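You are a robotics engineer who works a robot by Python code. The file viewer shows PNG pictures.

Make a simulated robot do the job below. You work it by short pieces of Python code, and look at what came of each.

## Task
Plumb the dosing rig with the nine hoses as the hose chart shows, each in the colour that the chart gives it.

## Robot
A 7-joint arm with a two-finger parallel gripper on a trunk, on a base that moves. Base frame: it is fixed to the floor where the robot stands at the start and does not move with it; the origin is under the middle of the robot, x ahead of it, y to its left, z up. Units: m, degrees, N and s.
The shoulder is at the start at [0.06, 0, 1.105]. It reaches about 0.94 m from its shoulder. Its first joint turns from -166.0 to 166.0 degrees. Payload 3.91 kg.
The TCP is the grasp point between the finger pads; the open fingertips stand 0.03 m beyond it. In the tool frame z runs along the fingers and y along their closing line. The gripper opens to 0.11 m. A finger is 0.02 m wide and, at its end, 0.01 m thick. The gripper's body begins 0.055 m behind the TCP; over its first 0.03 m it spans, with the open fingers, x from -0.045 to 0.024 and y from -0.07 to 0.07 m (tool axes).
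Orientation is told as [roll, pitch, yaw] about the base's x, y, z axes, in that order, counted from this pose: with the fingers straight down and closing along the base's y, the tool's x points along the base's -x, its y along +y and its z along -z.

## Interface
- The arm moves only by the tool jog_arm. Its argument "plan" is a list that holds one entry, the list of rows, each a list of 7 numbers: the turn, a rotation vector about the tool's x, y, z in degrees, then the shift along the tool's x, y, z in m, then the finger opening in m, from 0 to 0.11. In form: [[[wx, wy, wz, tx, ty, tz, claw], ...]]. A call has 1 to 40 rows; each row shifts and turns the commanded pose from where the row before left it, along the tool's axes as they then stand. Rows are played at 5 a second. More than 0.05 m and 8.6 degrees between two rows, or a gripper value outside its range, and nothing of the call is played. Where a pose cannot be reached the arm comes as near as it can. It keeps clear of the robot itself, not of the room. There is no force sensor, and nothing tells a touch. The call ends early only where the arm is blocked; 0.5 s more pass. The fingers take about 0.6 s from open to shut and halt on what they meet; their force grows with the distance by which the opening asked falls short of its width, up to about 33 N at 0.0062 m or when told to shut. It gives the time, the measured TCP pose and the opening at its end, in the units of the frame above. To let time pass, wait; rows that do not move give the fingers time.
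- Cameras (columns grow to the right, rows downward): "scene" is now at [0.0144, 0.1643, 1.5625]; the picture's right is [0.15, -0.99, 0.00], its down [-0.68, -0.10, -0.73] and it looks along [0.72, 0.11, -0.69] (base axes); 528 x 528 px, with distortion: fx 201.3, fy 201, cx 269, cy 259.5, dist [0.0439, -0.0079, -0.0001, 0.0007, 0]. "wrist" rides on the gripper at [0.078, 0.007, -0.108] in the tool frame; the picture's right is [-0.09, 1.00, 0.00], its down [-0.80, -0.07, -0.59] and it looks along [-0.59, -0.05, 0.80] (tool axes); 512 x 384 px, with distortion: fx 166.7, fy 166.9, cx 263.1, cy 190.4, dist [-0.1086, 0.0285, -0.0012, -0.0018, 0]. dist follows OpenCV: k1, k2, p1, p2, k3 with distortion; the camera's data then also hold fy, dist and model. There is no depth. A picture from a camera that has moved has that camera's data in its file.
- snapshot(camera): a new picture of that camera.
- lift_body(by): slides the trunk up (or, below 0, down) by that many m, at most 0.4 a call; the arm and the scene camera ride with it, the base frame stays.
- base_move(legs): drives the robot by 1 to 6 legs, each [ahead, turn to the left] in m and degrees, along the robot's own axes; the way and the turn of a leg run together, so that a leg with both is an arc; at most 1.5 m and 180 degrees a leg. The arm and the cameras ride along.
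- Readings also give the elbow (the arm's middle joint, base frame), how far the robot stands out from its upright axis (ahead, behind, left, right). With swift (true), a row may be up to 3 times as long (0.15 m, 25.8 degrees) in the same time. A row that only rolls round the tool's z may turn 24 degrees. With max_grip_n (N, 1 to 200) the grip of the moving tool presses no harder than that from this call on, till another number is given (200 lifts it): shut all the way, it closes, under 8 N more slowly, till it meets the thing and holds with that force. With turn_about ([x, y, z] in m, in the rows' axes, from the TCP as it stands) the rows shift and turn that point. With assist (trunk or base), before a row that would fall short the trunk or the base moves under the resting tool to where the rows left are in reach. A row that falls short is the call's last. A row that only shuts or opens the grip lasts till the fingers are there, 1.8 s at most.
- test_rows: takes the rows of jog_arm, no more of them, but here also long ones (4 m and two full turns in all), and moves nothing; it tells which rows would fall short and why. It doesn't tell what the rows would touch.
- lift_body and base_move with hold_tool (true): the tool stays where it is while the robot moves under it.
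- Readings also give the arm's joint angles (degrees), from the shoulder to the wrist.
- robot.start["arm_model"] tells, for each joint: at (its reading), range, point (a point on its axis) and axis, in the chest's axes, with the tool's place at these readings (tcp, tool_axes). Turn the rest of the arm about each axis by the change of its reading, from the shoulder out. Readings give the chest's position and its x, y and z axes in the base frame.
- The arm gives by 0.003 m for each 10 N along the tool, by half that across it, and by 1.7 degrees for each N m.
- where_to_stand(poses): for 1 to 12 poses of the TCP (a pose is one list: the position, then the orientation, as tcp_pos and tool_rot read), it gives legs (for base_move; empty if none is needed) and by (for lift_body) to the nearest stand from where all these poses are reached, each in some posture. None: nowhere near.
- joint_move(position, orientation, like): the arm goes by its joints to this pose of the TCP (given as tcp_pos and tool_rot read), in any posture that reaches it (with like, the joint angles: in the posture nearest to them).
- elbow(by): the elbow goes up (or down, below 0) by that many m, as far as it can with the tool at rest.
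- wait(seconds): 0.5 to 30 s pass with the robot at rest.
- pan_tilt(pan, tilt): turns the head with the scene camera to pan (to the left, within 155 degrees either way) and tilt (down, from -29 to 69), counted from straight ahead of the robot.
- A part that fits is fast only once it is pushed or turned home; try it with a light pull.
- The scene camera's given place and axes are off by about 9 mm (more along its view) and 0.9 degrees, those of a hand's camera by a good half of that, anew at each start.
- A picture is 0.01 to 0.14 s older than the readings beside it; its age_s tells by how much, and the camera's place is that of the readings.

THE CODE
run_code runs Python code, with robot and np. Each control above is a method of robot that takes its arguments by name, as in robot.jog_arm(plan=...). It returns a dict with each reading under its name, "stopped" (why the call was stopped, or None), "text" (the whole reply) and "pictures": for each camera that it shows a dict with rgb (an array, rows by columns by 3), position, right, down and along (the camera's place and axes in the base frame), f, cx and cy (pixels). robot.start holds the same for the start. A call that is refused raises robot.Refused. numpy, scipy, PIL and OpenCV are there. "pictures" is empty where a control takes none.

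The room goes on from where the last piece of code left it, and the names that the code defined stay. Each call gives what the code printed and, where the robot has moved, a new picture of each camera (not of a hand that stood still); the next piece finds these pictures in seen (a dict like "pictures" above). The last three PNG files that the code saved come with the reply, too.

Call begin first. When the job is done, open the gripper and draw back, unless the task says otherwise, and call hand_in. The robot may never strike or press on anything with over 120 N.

Request:
begin()

```text
The code runs in /workdir/runs/start0.
t: 0.0
tcp_pos: [0.4017, -0.012, 1.4028]
tool_rot: [0.0, 0.0, 0.0]
finger_gap: 0.11
joint angles: [-13.3, -4.1, -14.1, 80.0, -1.0, 104.0, -1.0]
elbow: [0.0704, -0.0059, 1.4882]
trunk travel left (down, up): [-0.55, 0.06]
robot x, y, heading: [-0.0011, 0.0011, -0.1]
stands out: [0.447, 0.25, 0.258, 0.258]
chest position: [0.0004, 0.0009, 1.1043]
chest axes: [[1.0, -0.001, 0.0], [0.001, 1.0, -0.0002], [0.0, 0.0002, 1.0]]
head pan, tilt: [8.5, 43.4]
at 0 s; pictures: scene, wrist
```

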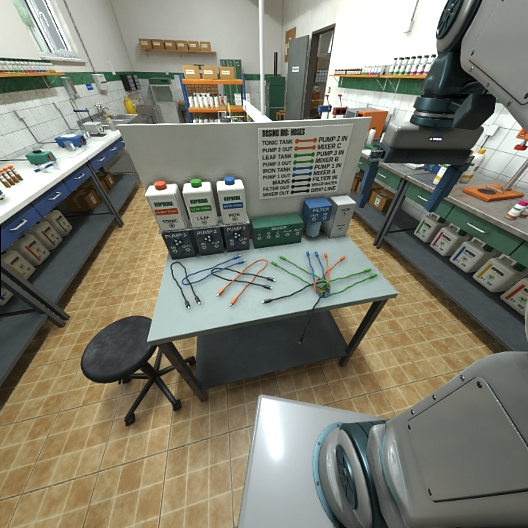

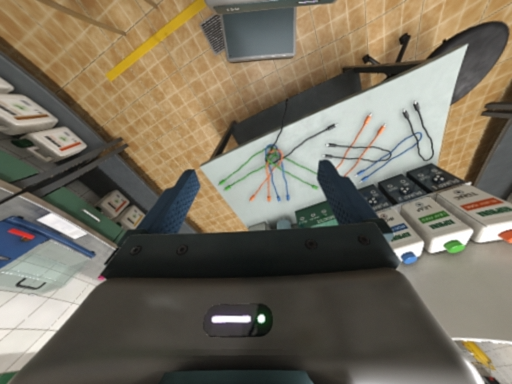

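```python
import json
from PIL import Image
import cv2
s=robot.start
print(s.keys())
for k,v in s.items():
    if k not in ('pictures','text'): print(k, v)
print(s['text'])
for c,p in s['pictures'].items():
    print(c,{k:v for k,v in p.items() if k!='rgb'})
im=Image.fromarray(s['pictures']['scene']['rgb'])
im.crop((130,110,410,350)).resize((1400,1200),Image.LANCZOS).save('a.png')
```

```text
dict_keys(['stopped', 'text', 't', 'tcp_pos', 'tool_rot', 'finger_gap', 'joint angles', 'elbow', 'trunk travel left (down, up)', 'robot x, y, heading', 'stands out', 'chest position', 'chest axes', 'head pan, tilt', 'pictures', 'arm_model'])
stopped None
t 0.0
tcp_pos [0.4017, -0.012, 1.4028]
tool_rot [0.0, 0.0, 0.0]
finger_gap 0.11
joint angles [-13.3, -4.1, -14.1, 80.0, -1.0, 104.0, -1.0]
elbow [0.0704, -0.0059, 1.4882]
trunk travel left (down, up) [-0.55, 0.06]
robot x, y, heading [-0.0011, 0.0011, -0.1]
stands out [0.447, 0.25, 0.258, 0.258]
chest position [0.0004, 0.0009, 1.1043]
chest axes [[1.0, -0.001, 0.0], [0.001, 1.0, -0.0002], [0.0, 0.0002, 1.0]]
head pan, tilt [8.5, 43.4]
arm_model {'at': [-13.32, -4.07, -14.06, 79.95, -1.02, 103.99, -1.02], 'range': [[-164.0, 164.0], [-84.0, 118.0], [-147.0, 147.0], [2.0, 147.0], [-164.0, 164.0], [-115.0, 115.0], [-172.0, 172.0]], 'point': [[0.06, -0.0002, -0.1599], [0.06, -0.0002, 0.0001], [0.0521, -0.0021, 0.1138], [0.0715, -0.007, 0.3817], [0.171, -0.0093, 0.4455], [0.4019, -0.0131, 0.503], [0.4019, -0.0131, 0.433]], 'axis': [[0.0, 0.0002, -1.0], [-0.2305, 0.9731, 0.0002], [-0.069, -0.0165, 0.9975], [0.0122, 0.9998, 0.0174], [0.9702, -0.016, 0.2418], [0.0165, 0.9999, 0.0], [0.0001, 0.0, -1.0]], 'slides': [False, False, False, False, False, False, False], 'tcp': [0.4019, -0.0131, 0.298], 'tool_axes': [[-1.0, -0.0014, -0.0001], [-0.0014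, 1.0, 0.0], [0.0001, 0.0, -1.0]]}
t: 0.0
tcp_pos: [0.4017, -0.012, 1.4028]
tool_rot: [0.0, 0.0, 0.0]
finger_gap: 0.11
joint angles: [-13.3, -4.1, -14.1, 80.0, -1.0, 104.0, -1.0]
elbow: [0.0704, -0.0059, 1.4882]
trunk travel left (down, up): [-0.55, 0.06]
robot x, y, heading: [-0.0011, 0.0011, -0.1]
stands out: [0.447, 0.25, 0.258, 0.258]
chest position: [0.0004, 0.0009, 1.1043]
chest axes: [[1.0, -0.001, 0.0], [0.001, 1.0, -0.0002], [0.0, 0.0002, 1.0]]
head pan, tilt: [8.5, 43.4]
scene {'position': array([0.0144, 0.1643, 1.5625]), 'right': array([ 1.462e-01, -9.893e-01,  2.000e-04]), 'down': array([-0.6794, -0.1005, -0.7268]), 'along': array([ 0.7191,  0.1061, -0.6868]), 'f': 201.3, 'cx': 269.0, 'cy': 259.5, 'fy': 201.0, 'dist': array([ 0.0439, -0.0079, -0.0001,  0.0007,  0.    ]), 'model': 'radial', 'age_s': 0.061}
wrist {'position': array([ 0.324 , -0.0057,  1.5123]), 'right': array([ 0.0897,  0.996 , -0.0012]), 'down': array([ 0.8009, -0.0715,  0.5945]), 'along': array([ 0.592 , -0.0542, -0.8041]), 'f': 166.7, 'cx': 263.1, 'cy': 190.4, 'fy': 166.9, 'dist': array([-0.1086,  0.0285, -0.0012, -0.0018,  0.    ]), 'model': 'radial', 'age_s': 0.092}
at 0 s; pictures: a.png
```

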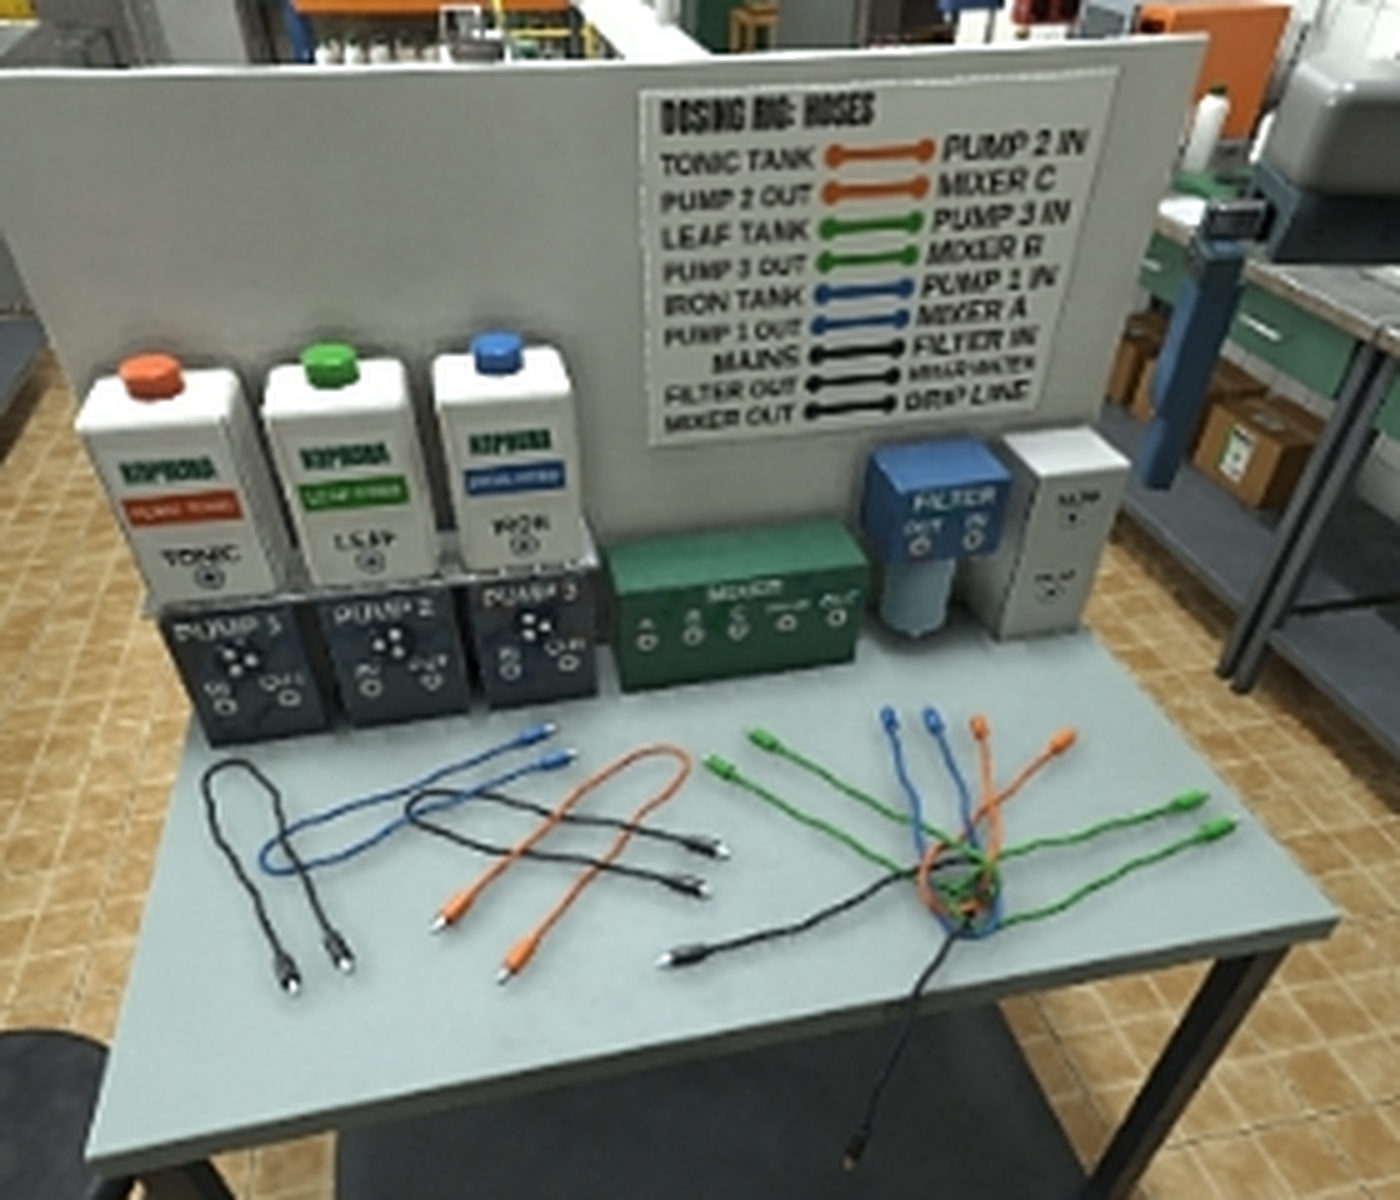

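```python
from scipy.spatial.transform import Rotation as Rot
from PIL import ImageDraw
np.set_printoptions(precision=4,suppress=True,linewidth=160)
def K_(p): return np.array([[p['f'],0,p['cx']],[0,p.get('fy',p['f']),p['cy']],[0,0,1.]])
def Rc(p): return np.array([p['right'],p['down'],p['along']]).T
def ray(p,uv):
    x=cv2.undistortPointsIter(np.array(uv,float).reshape(-1,1,2),K_(p),np.array(p['dist'],float),None,None,(cv2.TERM_CRITERIA_COUNT|cv2.TERM_CRITERIA_EPS,100,1e-9)).reshape(-1,2)
    d=np.c_[x,np.ones(len(x))]@Rc(p).T
    d/=np.linalg.norm(d,axis=1)[:,None]
    return d[0] if np.ndim(uv)==1 else d
def proj(p,X):
    X=np.array(X,float); c=(X.reshape(-1,3)-p['position'])@Rc(p)
    x=c[:,0]/c[:,2]; y=c[:,1]/c[:,2]; k1,k2,p1,p2,k3=p['dist']; r2=x*x+y*y
    f=1+k1*r2+k2*r2**2+k3*r2**3
    xd=x*f+2*p1*x*y+p2*(r2+2*x*x); yd=y*f+p1*(r2+2*y*y)+2*p2*x*y
    uv=np.c_[p['f']*xd+p['cx'],p.get('fy',p['f'])*yd+p['cy']]
    return uv[0] if X.ndim==1 else uv
def tri(obs):
    A=np.zeros((3,3));b=np.zeros(3)
    for p,uv in obs:
        d=ray(p,uv);M=np.eye(3)-np.outer(d,d);A+=M;b+=M@p['position']
    X=np.linalg.solve(A,b)
    return X,[float(np.round(np.linalg.norm(proj(p,X)-uv),1)) for p,uv in obs]
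def onz(p,uv,z):
    d=ray(p,uv);return p['position']+d*((z-p['position'][2])/d[...,2])[...,None]
S0=s['pictures']['scene'];W0=s['pictures']['wrist']
print(tri([(S0,(148,342)),(W0,(468,44))]))
print(tri([(S0,(397,294)),(W0,(201,167))]))
print(tri([(S0,(322,287)),(W0,(273,155))]))
print(tri([(S0,(229.5,180)),(W0,(409,257))]))
print(tri([(S0,(196,182)),(W0,(455,246))]))
Image.fromarray(W0['rgb']).crop((180,20,512,280)).resize((1328,1040),Image.LANCZOS).save('a.png')
```

```text
(array([0.2928, 0.6647, 0.8225]), [2.6, 3.4])
(array([ 0.6967, -0.3562,  0.7684]), [0.5, 0.4])
(array([0.6378, 0.0087, 0.8265]), [0.2, 0.2])
(array([0.8885, 0.474 , 1.2051]), [2.2, 2.9])
(array([0.834 , 0.6067, 1.2088]), [2.2, 3.3])
at 0 s; pictures: a.png
```

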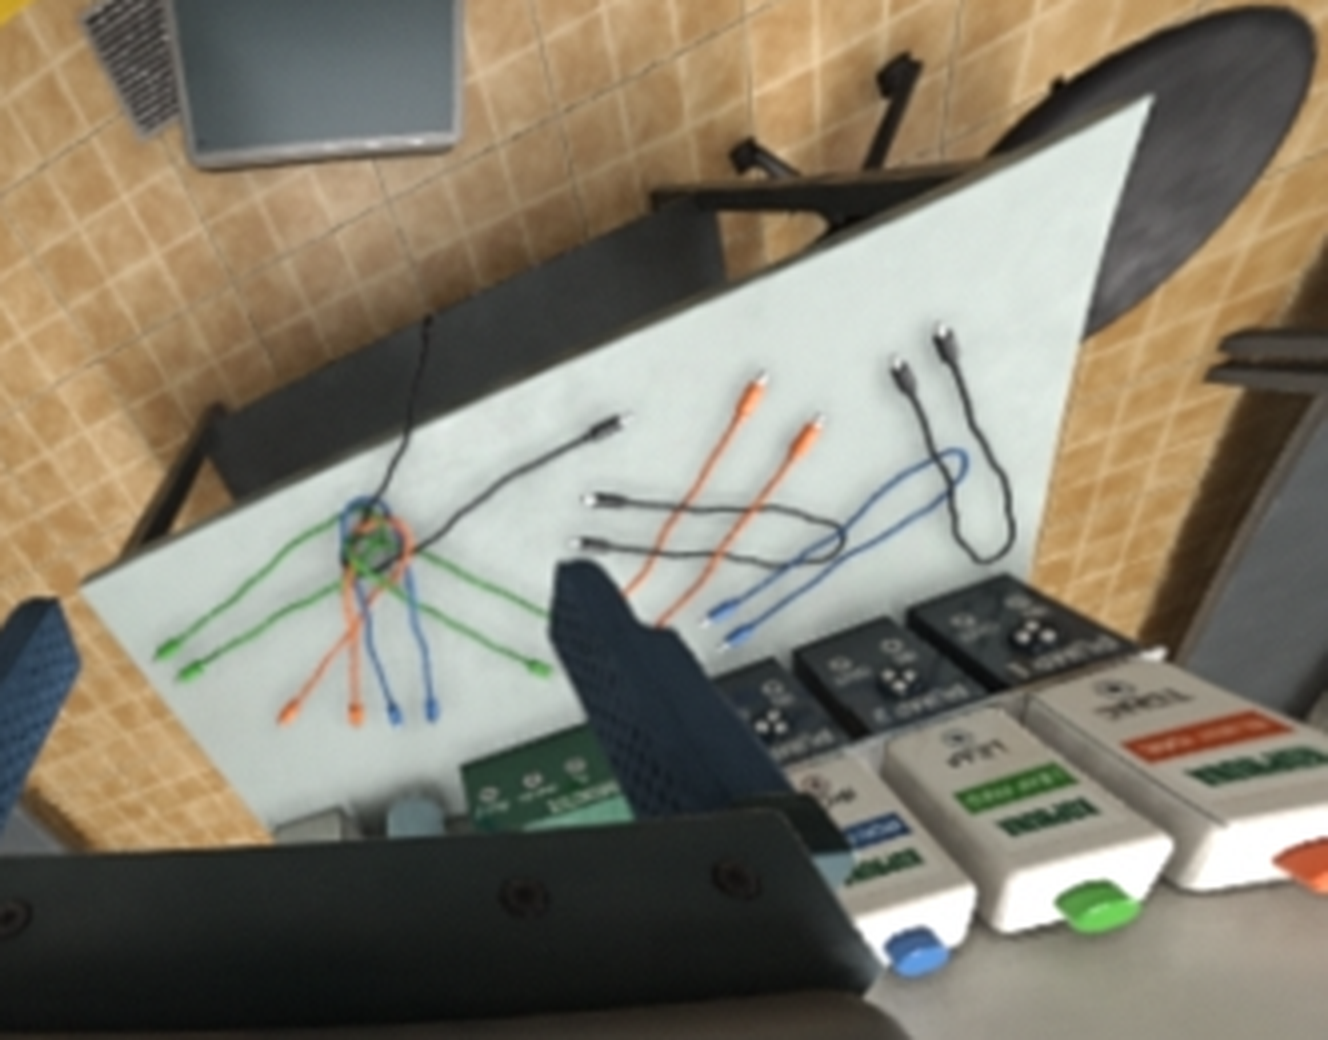

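```python
R0=np.diag([-1.,1,-1])
def rpy2R(r): return Rot.from_euler('xyz',r,degrees=True).as_matrix()@R0
def R2rpy(R): return Rot.from_matrix(R@R0).as_euler('xyz',degrees=True)
ST=dict(s)
def upd(r):
    for k,v in r.items():
        if k!='pictures': ST[k]=v
    if r.get('stopped'): print('STOPPED:',r['stopped'])
    return r
def pose(): return np.array(ST['tcp_pos']),rpy2R(ST['tool_rot'])
def snap(c):
    r=robot.snapshot(camera=c); upd(r); return r['pictures'][c]
def show(p,box=None,k=3,name='a.png',pts=None,gamma=1.0,grid=0):
    a=p['rgb'] if isinstance(p,dict) else p
    if gamma!=1: a=(255*(a/255.)**gamma).astype(np.uint8)
    im=Image.fromarray(a)
    if box is None: box=(0,0,im.width,im.height)
    box=[int(b) for b in box]
    im=im.crop(box).resize((int((box[2]-box[0])*k),int((box[3]-box[1])*k)),Image.BICUBIC)
    d=ImageDraw.Draw(im)
    if grid:
        for u in range(-(-box[0]//grid)*grid,box[2],grid):
            x=(u+.5-box[0])*k; d.line([x,0,x,8],fill='yellow'); d.text((x+2,8),str(u),fill='yellow')
        for v in range(-(-box[1]//grid)*grid,box[3],grid):
            y=(v+.5-box[1])*k; d.line([0,y,8,y],fill='yellow'); d.text((10,y-5),str(v),fill='yellow')
    if pts is not None:
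        for i,(u,v) in enumerate(np.reshape(pts,(-1,2))):
            x=(u+.5-box[0])*k;y=(v+.5-box[1])*k
            d.line([x-5,y,x+5,y],fill='magenta');d.line([x,y-5,x,y+5],fill='magenta')
    if name: im.save(name)
    return im
for z in (0.78,0.8,0.82):
    a=onz(S0,(148,342),z);b=onz(S0,(397,294),z);c=onz(S0,(171.5,260),z);d=onz(S0,(329,237),z)
    print(z,a,b,c,d,np.degrees(np.arctan2(*(a-b)[[0,1]])),np.linalg.norm(a-b))
r=upd(robot.pan_tilt(pan=-10,tilt=69)); print(r['text']); S1=snap('scene'); show(S1,k=2,name='a.png')
r=upd(robot.pan_tilt(pan=-22,tilt=10)); S2=snap('scene'); show(S2,k=2.5,name='b.png')
```

```text
0.78 [0.3014 0.683  0.78  ] [ 0.6872 -0.3468  0.78  ] [0.7498 0.8243 0.78  ] [ 1.0971 -0.0632  0.78  ] -20.537327764434114 1.0996899982497814
0.8 [0.2941 0.6697 0.8   ] [ 0.67   -0.3338  0.8   ] [0.731  0.8074 0.8   ] [ 1.0694 -0.0574  0.8   ] -20.53732776443411 1.0715829056427584
0.82 [0.2867 0.6565 0.82  ] [ 0.6528 -0.3207  0.82  ] [0.7122 0.7906 0.82  ] [ 1.0417 -0.0516  0.82  ] -20.537327764434117 1.0434758130357351
t: 1.3
tcp_pos: [0.4017, -0.0121, 1.4028]
tool_rot: [0.0, 0.0, 0.0]
finger_gap: 0.11
joint angles: [-13.3, -4.1, -14.1, 80.0, -1.0, 104.0, -1.0]
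elbow: [0.0704, -0.0059, 1.4882]
trunk travel left (down, up): [-0.55, 0.06]
robot x, y, heading: [-0.0011, 0.0011, -0.1]
stands out: [0.447, 0.25, 0.258, 0.258]
chest position: [0.0004, 0.0009, 1.1043]
chest axes: [[1.0, -0.0012, 0.0], [0.0012, 1.0, -0.0002], [0.0, 0.0002, 1.0]]
head pan, tilt: [-10.1, 68.7]
at 3 s; pictures: scene, wrist, a.png, b.png
```

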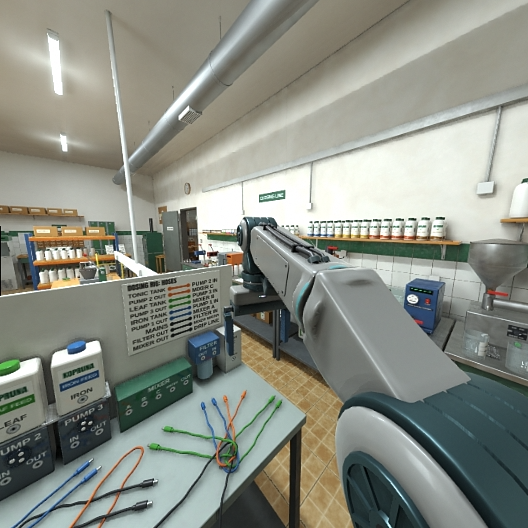

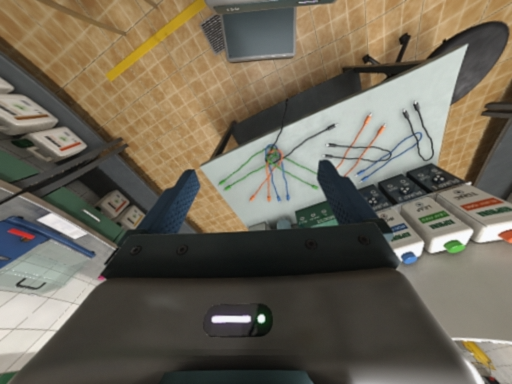

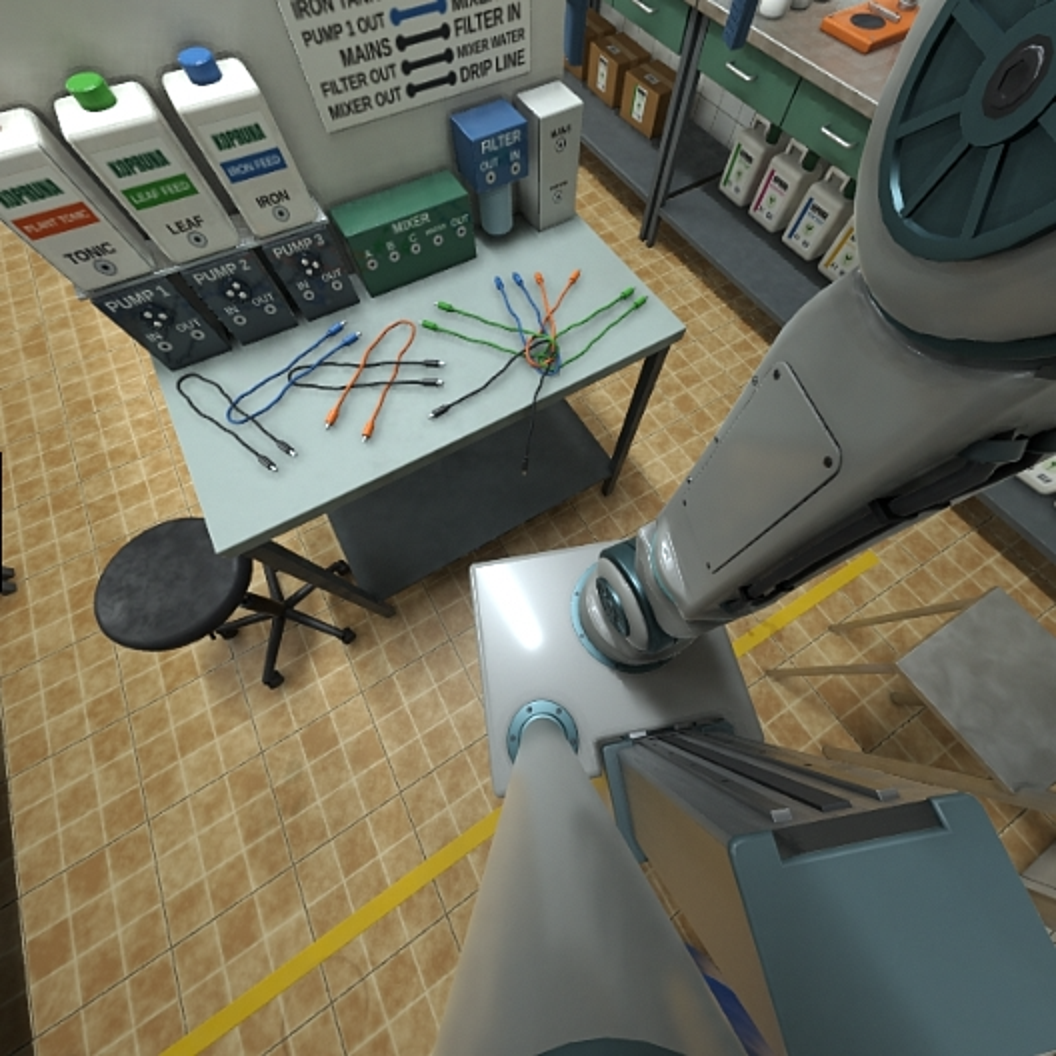

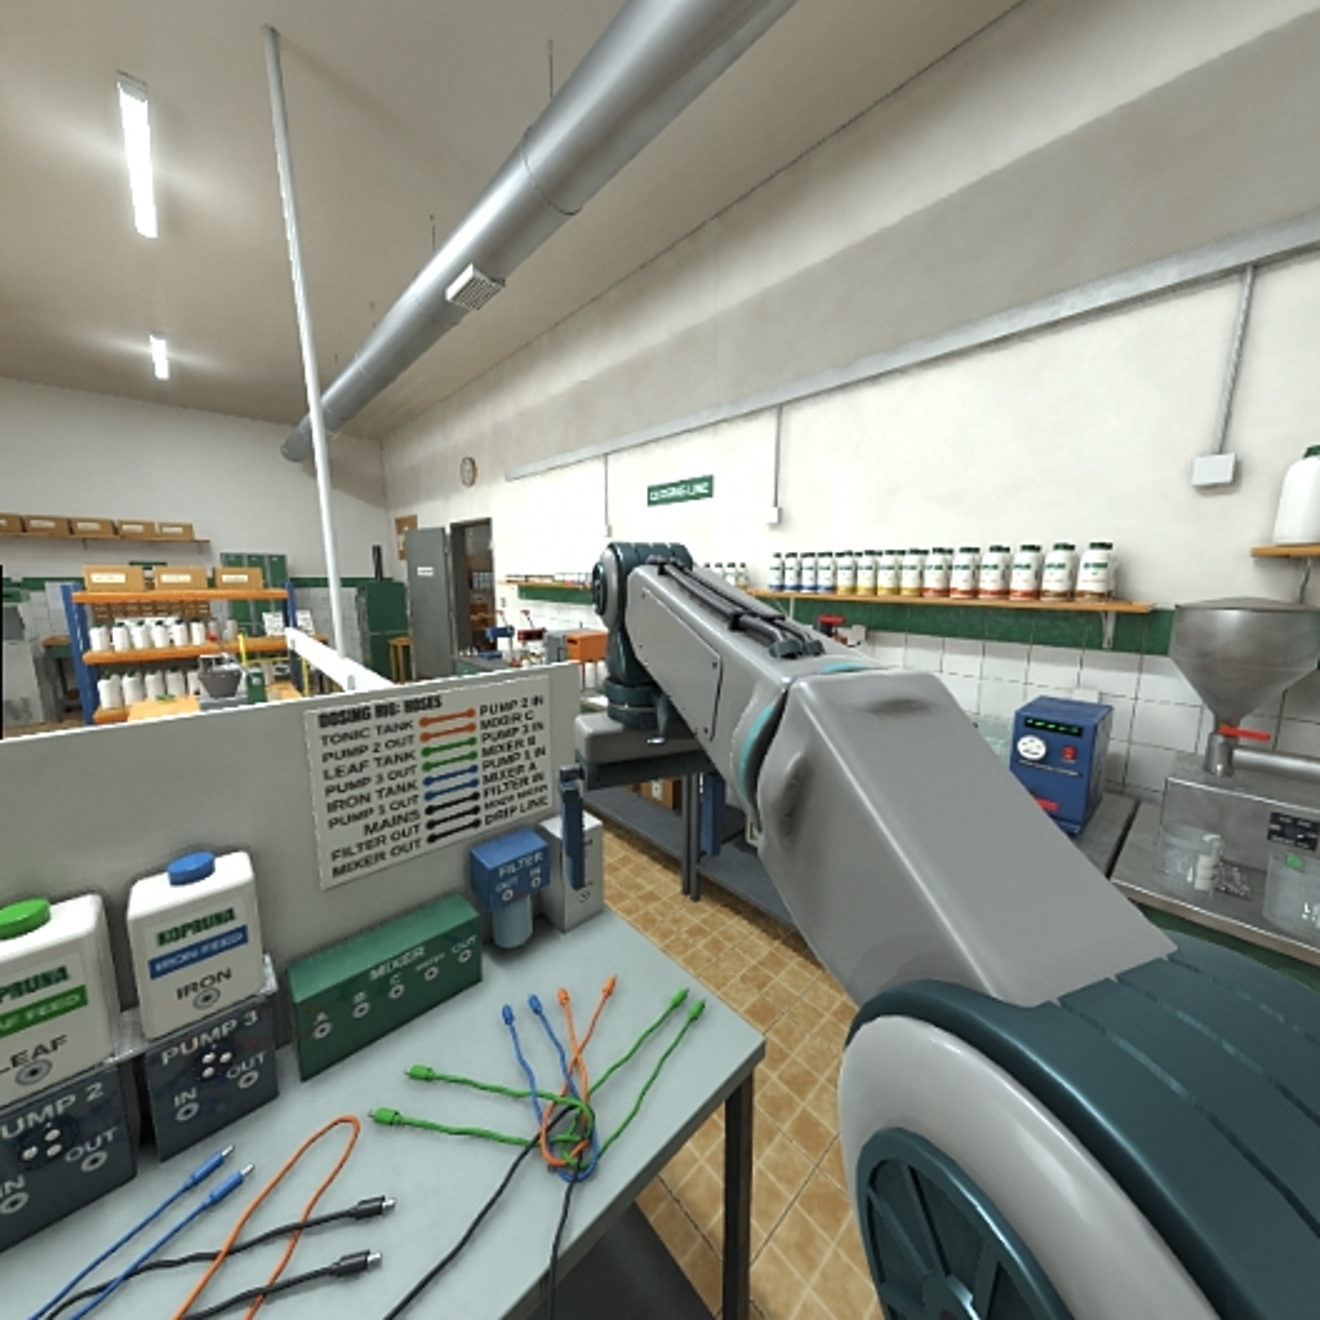

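```python
r=upd(robot.base_move(legs=[[0,20.6],[0.12,0]])); print(r['text'])
r=upd(robot.pan_tilt(pan=-5,tilt=48))
# table frame T
TH=20.54; TO=np.array([0.482,0.168,0.]); TR=Rot.from_euler('z',TH,degrees=True).as_matrix()
def b2t(X): return (np.array(X)-TO)@TR
def t2b(X): return np.array(X)@TR.T+TO
def tpose():
    p,R=pose(); return b2t(p),TR.T@R
def camT(p):
    q=dict(p); q['position']=b2t(p['position'])
    for k in('right','down','along'): q[k]=np.array(p[k])@TR
    return q
def ori(yaw=0,pitch=0,roll=0):
    # pitch>0: fingers lean towards the heading 'yaw' (tool -x side); camera behind
    return Rot.from_euler('z',yaw,degrees=True).as_matrix()@Rot.from_euler('y',-pitch,degrees=True).as_matrix()@Rot.from_euler('x',roll,degrees=True).as_matrix()@R0
GRIP=[0.11]
def mkrows(p0,Ra,wps,grip,step=0.04,astep=7.5):
    rows=[];p=p0.copy();R=Ra.copy()
    for (p1,R1) in wps:
        p1=np.array(p1,float)
        if R1 is None: R1=R
        rv=Rot.from_matrix(R.T@R1).as_rotvec()
        n=int(max(1,np.ceil(np.linalg.norm(p1-p)/step-1e-6),np.ceil(np.degrees(np.linalg.norm(rv))/astep-1e-6)))
        dp=(p1-p)/n
        for i in range(n):
            rows.append([*np.degrees(rv/n),*(R.T@dp),grip])
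            R=R@Rot.from_rotvec(rv/n).as_matrix()
        p=p1
    return [[float(x) for x in r] for r in rows]
def test(p1,R1):
    p0,Ra=tpose(); rows=mkrows(p0,Ra,[(p1,R1)],GRIP[0],step=0.1,astep=15)
    return robot.test_rows(plan=[rows])['text']
print(tpose())
print(test([0.1,0,1.15],ori(0,0)))
```

```text
t: 5.6
tcp_pos: [0.4935, 0.1686, 1.4034]
tool_rot: [0.0, 0.0, 20.3]
finger_gap: 0.11
joint angles: [-13.3, -4.0, -14.0, 79.9, -1.0, 104.0, -1.0]
elbow: [0.181, 0.0607, 1.4881]
trunk travel left (down, up): [-0.55, 0.06]
robot x, y, heading: [0.1122, 0.0422, 20.2]
stands out: [0.447, 0.258, 0.258, 0.258]
chest position: [0.1117, 0.0423, 1.1052]
chest axes: [[0.9382, 0.3461, -0.0003], [-0.3461, 0.9382, -0.0001], [0.0003, 0.0002, 1.0]]
head pan, tilt: [-22.0, 9.9]
(array([ 0.0107, -0.0036,  1.4036]), array([[-1.    ,  0.0042,  0.    ],
       [ 0.0042,  1.    ,  0.    ],
       [ 0.    ,  0.    , -1.    ]]))
every row is in reach
at 7 s; pictures: scene, wrist
```

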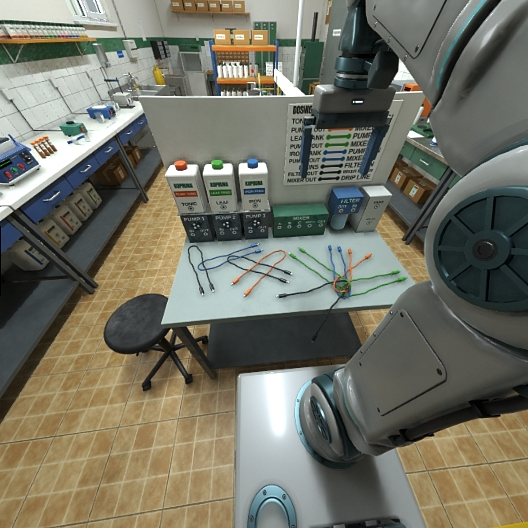

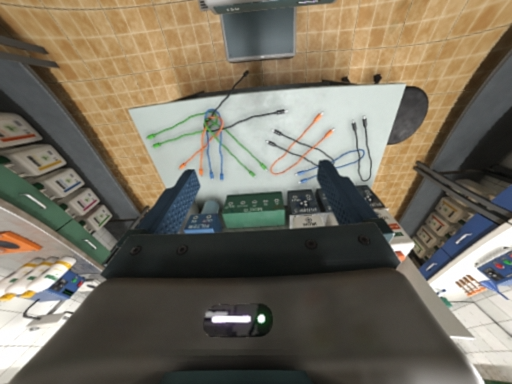

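```python
def play(rows,**kw):
    r=None
    for i in range(0,len(rows),40):
        r=upd(robot.jog_arm(plan=[rows[i:i+40]],**kw))
        extra=[l for l in r['text'].split('\n') if not any(l.startswith(k) for k in ('t:','tcp_pos','tool_rot','finger_gap','joint angles','elbow','trunk travel','robot x','stands out','chest','head pan'))]
        if extra: print('  >>',' | '.join(extra)[:500])
        if r.get('stopped'): break
    return r
def go(p1,R1=None,grip=None,step=0.04,astep=7.5,via=[],verbose=True,**kw):
    if grip is not None: GRIP[0]=grip
    p0,Ra=tpose()
    if R1 is None: R1=Ra
    if p1 is None: p1=p0
    r=play(mkrows(p0,Ra,list(via)+[(p1,R1)],GRIP[0],step,astep),**kw)
    p,R=tpose()
    if verbose: print('at',p,'err mm',np.round((p-p1)*1000,1),'deg',np.round(np.degrees(Rot.from_matrix(R@R1.T).as_rotvec()),1),'gap',ST['finger_gap'],'q',ST['joint angles'])
    return r
SH=[]
def shot(c='wrist'):
    p=camT(snap(c)); p['tp'],p['tR']=tpose(); p['gap']=ST['finger_gap']; p['cam']=c; p['head']=list(ST['head pan, tilt']); p['base']=list(ST['robot x, y, heading']); p['id']=len(SH); SH.append(p); return p
r=go([0.12,0,1.15],ori(0,0))
w=shot()
r=go([0.25,0,1.05],ori(0,20))
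w=shot(); show(w,(0,0,512,260),3,'a.png')
```

```text
>> joints allow a turn about the tool's z of: [230.0, -170.0]
at [ 0.1192 -0.      1.1479] err mm [-0.8 -0.  -2.1] deg [ 0.   0.1 -0.2] gap 0.11 q [-10.7, 12.7, -13.8, 102.6, 3.3, 65.2, -4.3]
  >> joints allow a turn about the tool's z of: [220.0, -220.0]
at [0.2509 0.0003 1.051 ] err mm [0.9 0.3 1. ] deg [-0.  -0.   0.2] gap 0.11 q [-7.0, 28.0, -10.5, 99.3, 10.0, 33.5, -9.3]
at 10 s; pictures: scene, wrist, a.png
```

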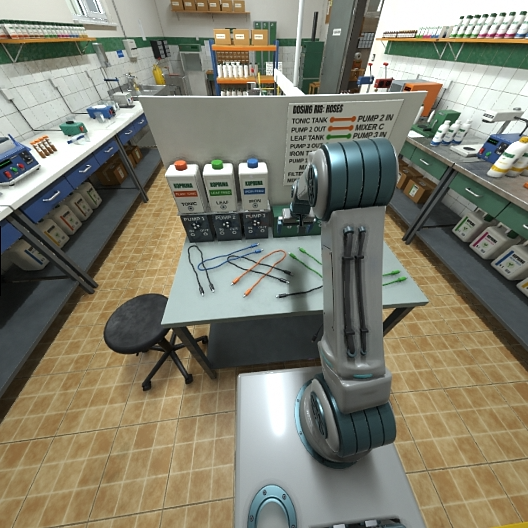

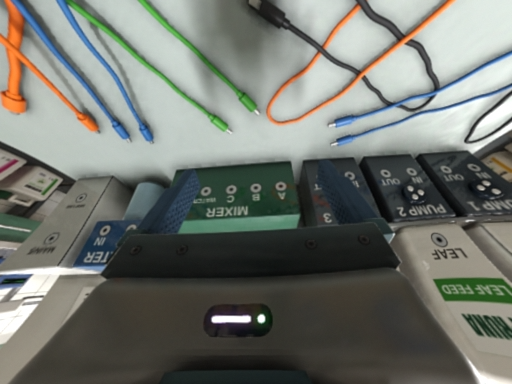

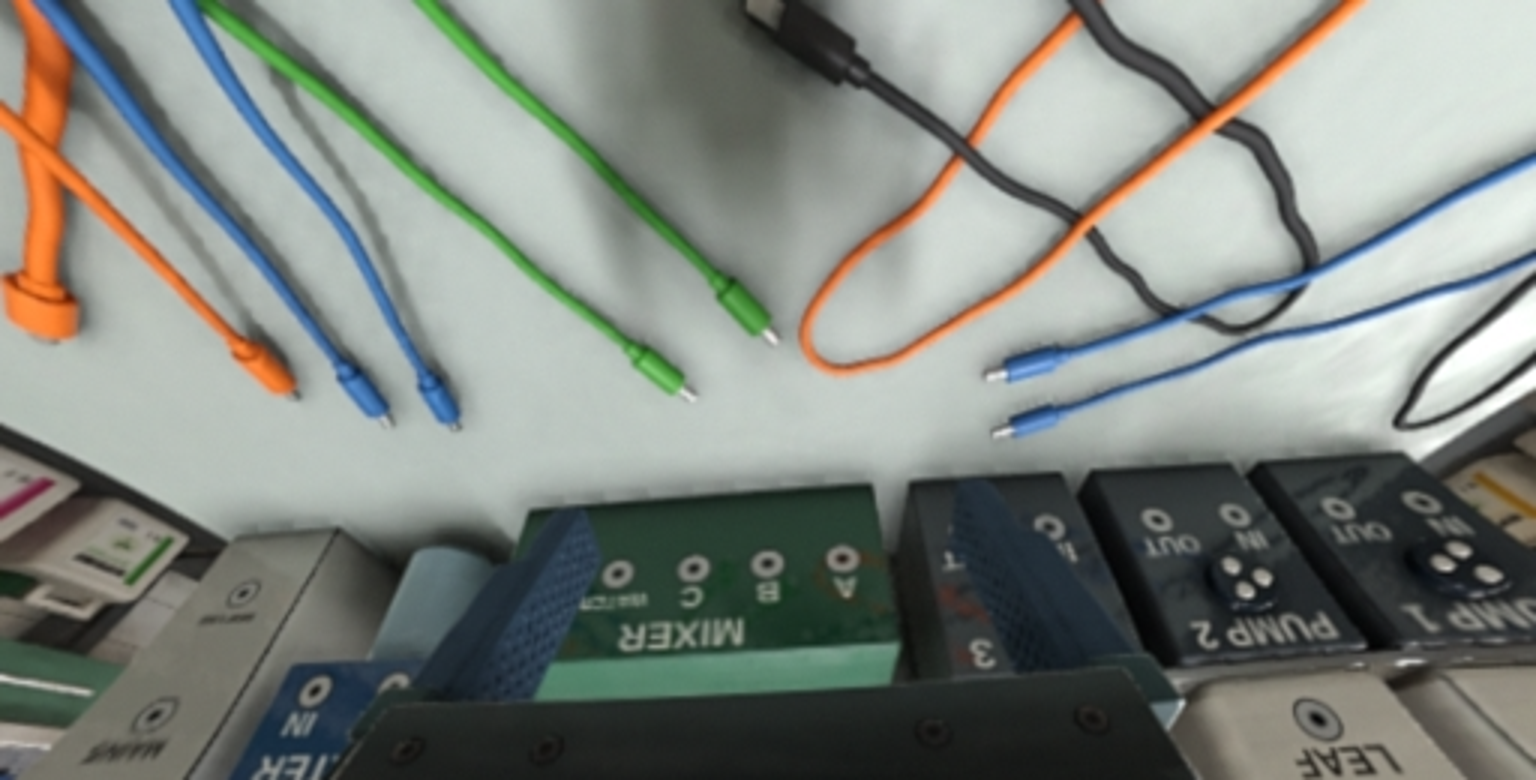

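```python
_play=play
def play(rows,**kw):
    r=None
    for i in range(0,len(rows),40):
        r=upd(robot.jog_arm(plan=[rows[i:i+40]],**kw))
        extra=[l for l in r['text'].split('\n') if not any(l.startswith(k) for k in ('t:','tcp_pos','tool_rot','finger_gap','joint angles','elbow','trunk travel','robot x','stands out','chest','head pan','joints allow'))]
        if extra: print('  >>',' | '.join(extra)[:600])
        if r.get('stopped') or any('short' in l for l in extra): break
    return r
r=upd(robot.lift_body(by=-0.15,hold_tool=True)); print(tpose()[0],ST['joint angles'])
def rectify(p,o,ex,ey,nx,ny,res):
    g=np.array(o)[None,None]+np.arange(nx)[None,:,None]*res*np.array(ex)+np.arange(ny)[:,None,None]*res*np.array(ey)
    X=g.reshape(-1,3); uv=proj(p,X); c=(X-p['position'])@Rc(p)
    bad=(c[:,2]<0.01)|(np.hypot(c[:,0],c[:,1])>2.4*c[:,2]); uv[bad]=-10
    return cv2.remap(p['rgb'],uv[:,0].reshape(ny,nx).astype(np.float32),uv[:,1].reshape(ny,nx).astype(np.float32),cv2.INTER_CUBIC)
views=[([0.30,0.0,0.98],ori(0,45)),([0.28,0.3,1.02],ori(10,50)),([0.28,-0.3,1.0],ori(-10,45))]
ims=[]
for p_,R_ in views:
    go(p_,R_); w=shot(); ims.append(np.array(show(w,(0,0,512,240),3,None))[::-1,::-1])
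for i,n in enumerate('abc'): Image.fromarray(ims[i]).save(n+'.png')
for w in SH: print((w['position']-w['tp'])@w['tR'], Rot.from_matrix(w['tR'].T@Rc(w)).as_rotvec(degrees=True))
```

```text
[0.2506 0.0006 1.0528] [-9.7, 20.2, -14.1, 85.6, 7.2, 54.8, -6.4]
at [ 0.3006 -0.0003  0.9792] err mm [ 0.6 -0.3 -0.8] deg [ 0.1 -0.1  0.1] gap 0.11 q [-2.7, 22.2, -4.9, 103.0, 16.9, 10.2, -16.8]
at [0.2794 0.3003 1.0195] err mm [-0.6  0.3 -0.5] deg [ 0.   0.  -0.4] gap 0.11 q [-57.1, 30.1, -37.7, 92.3, 6.6, 14.9, 15.8]
at [ 0.2835 -0.2993  0.9998] err mm [ 3.5  0.7 -0.2] deg [-0.   0.   0.4] gap 0.11 q [36.6, 30.0, 8.0, 86.7, 29.3, 23.8, -44.8]
[ 0.0775  0.0067 -0.11  ] [-27.6151 -30.1315  91.505 ]
[ 0.0766  0.0062 -0.1093] [-27.5095 -30.1794  91.378 ]
[ 0.0774  0.0071 -0.1086] [-27.6654 -29.9881  91.6284]
[ 0.0758  0.0057 -0.109 ] [-27.6893 -29.9913  91.5125]
[ 0.0781  0.0063 -0.1085] [-27.8173 -29.9397  91.449 ]
at 20 s; pictures: scene, wrist, a.png, b.png, c.png
```

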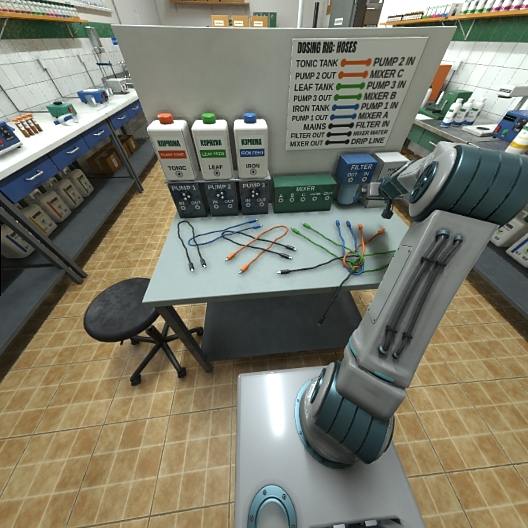

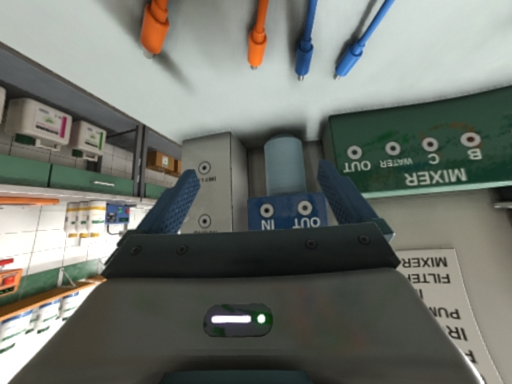

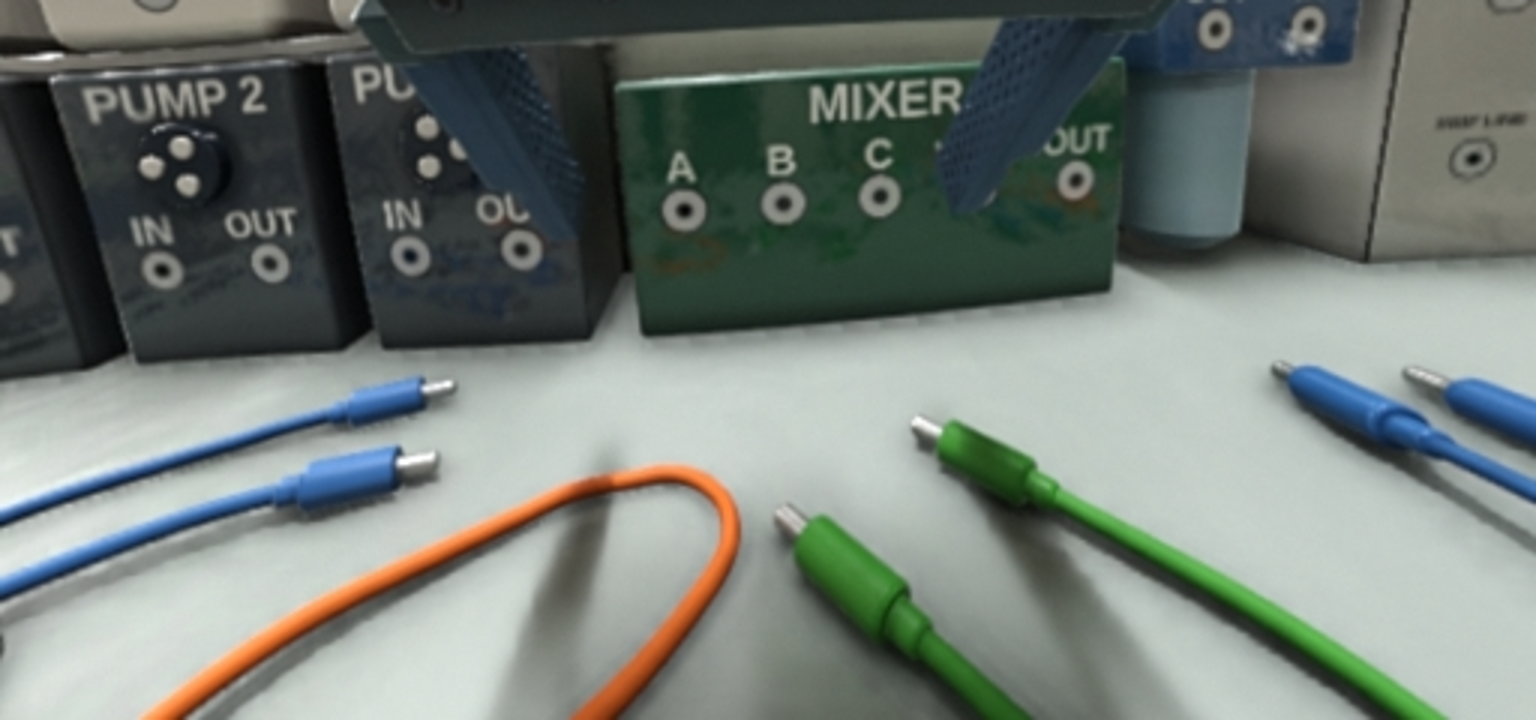

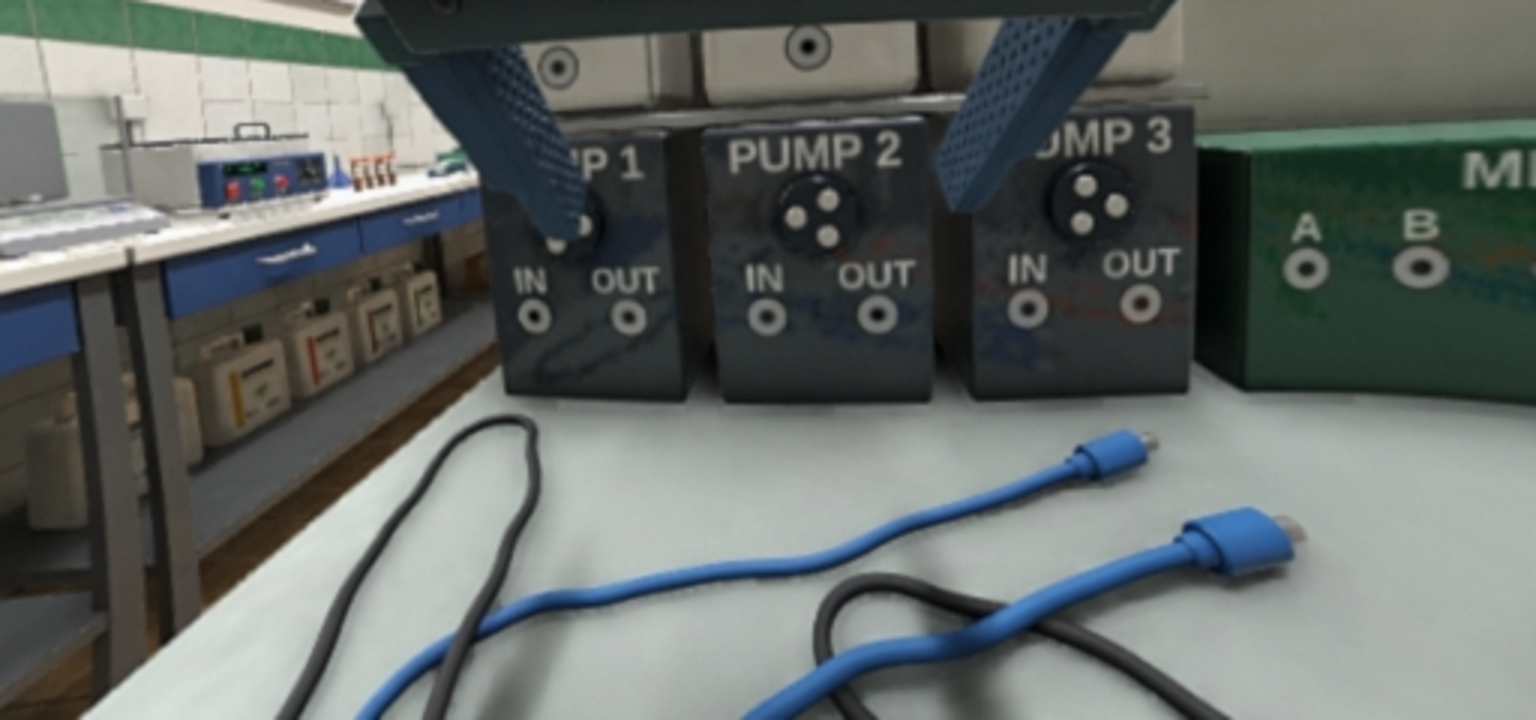

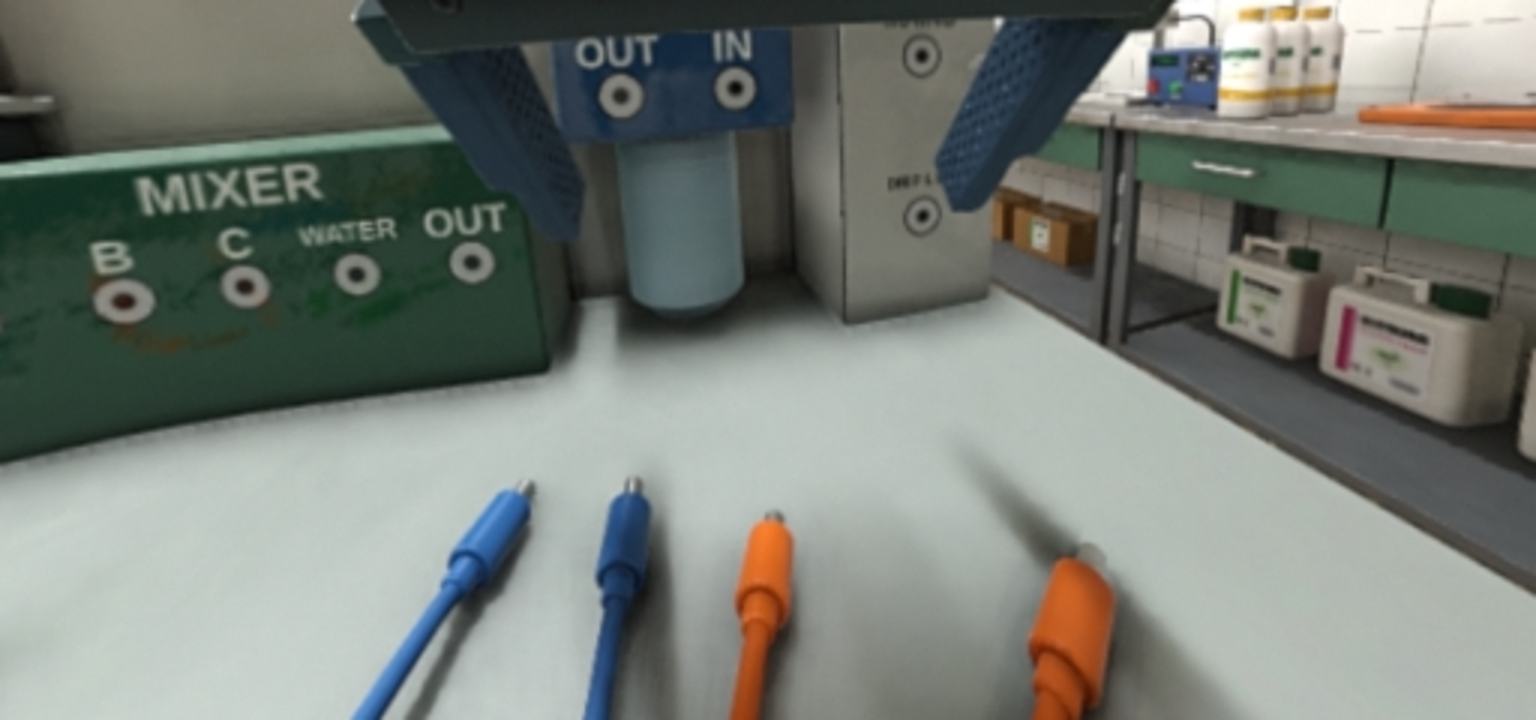

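```python
def fl(x,y): return np.array([511-(x/3-1/3),239-(y/3-1/3)])
O={2:dict(P2in=(162,271),P2out=(270,263),P3in=(410,256),P3out=(521,248),A=(684,210),B=(783,203),C=(879,196),Mout=(1075,180),Fout=(1215,30),Fin=(1309,25),Drip=(1473,159)),
3:dict(P1in=(534,316),P1out=(629,317),P2in=(767,317),P2out=(877,315),P3in=(1027,309),P3out=(1141,303),A=(1305,269),B=(1420,267),Tonic=(558,67),Leaf=(807,47)),
4:dict(B=(123,301),C=(245,287),W=(357,274),Mout=(472,263),Fout=(621,96),Fin=(735,89),Mains=(922,55),Drip=(922,216))}
names=sorted({n for o in O.values() for n in o})
PORT={}
for n in names:
    ob=[(SH[i],fl(*o[n])) for i,o in O.items() if n in o]
    if len(ob)>1: PORT[n],e=tri(ob); print(n,PORT[n],e)
def onx(p,uv,x):
    d=ray(p,uv);return p['position']+d*((x-p['position'][0])/d[...,0])[...,None]
x0=np.mean([v[0] for v in PORT.values()])
for n in names:
    if n not in PORT:
        i=[i for i,o in O.items() if n in o][0]; print(n,onx(SH[i],fl(*O[i][n]),x0))
sc=shot('scene'); show(sc,(130,20,450,230),4.5,'a.png')
```

```text
A [0.4094 0.0269 0.9347] [0.6, 0.6]
B [ 0.4113 -0.0237  0.9353] [0.9, 2.3, 2.6]
C [ 0.4139 -0.0726  0.9349] [1.0, 1.1]
Drip [ 0.4102 -0.4333  0.9277] [1.2, 1.0]
Fin [ 0.4098 -0.3241  1.0113] [0.7, 0.8]
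Fout [ 0.4113 -0.266   1.0115] [1.0, 1.1]
Mout [ 0.4126 -0.1827  0.9343] [0.9, 1.0]
P2in [0.4115 0.309  0.9212] [0.5, 0.4]
P2out [0.4115 0.2496 0.9209] [0.7, 0.7]
P3in [0.4109 0.1705 0.9204] [0.5, 0.5]
P3out [0.4097 0.1108 0.9209] [0.7, 0.7]
Leaf [0.4111 0.2788 1.0643]
Mains [ 0.4111 -0.4347  1.0246]
P1in [0.4111 0.4472 0.9222]
P1out [0.4111 0.3878 0.9217]
Tonic [0.4111 0.4166 1.0655]
W [ 0.4111 -0.1274  0.9374]
at 20 s; pictures: a.png
```

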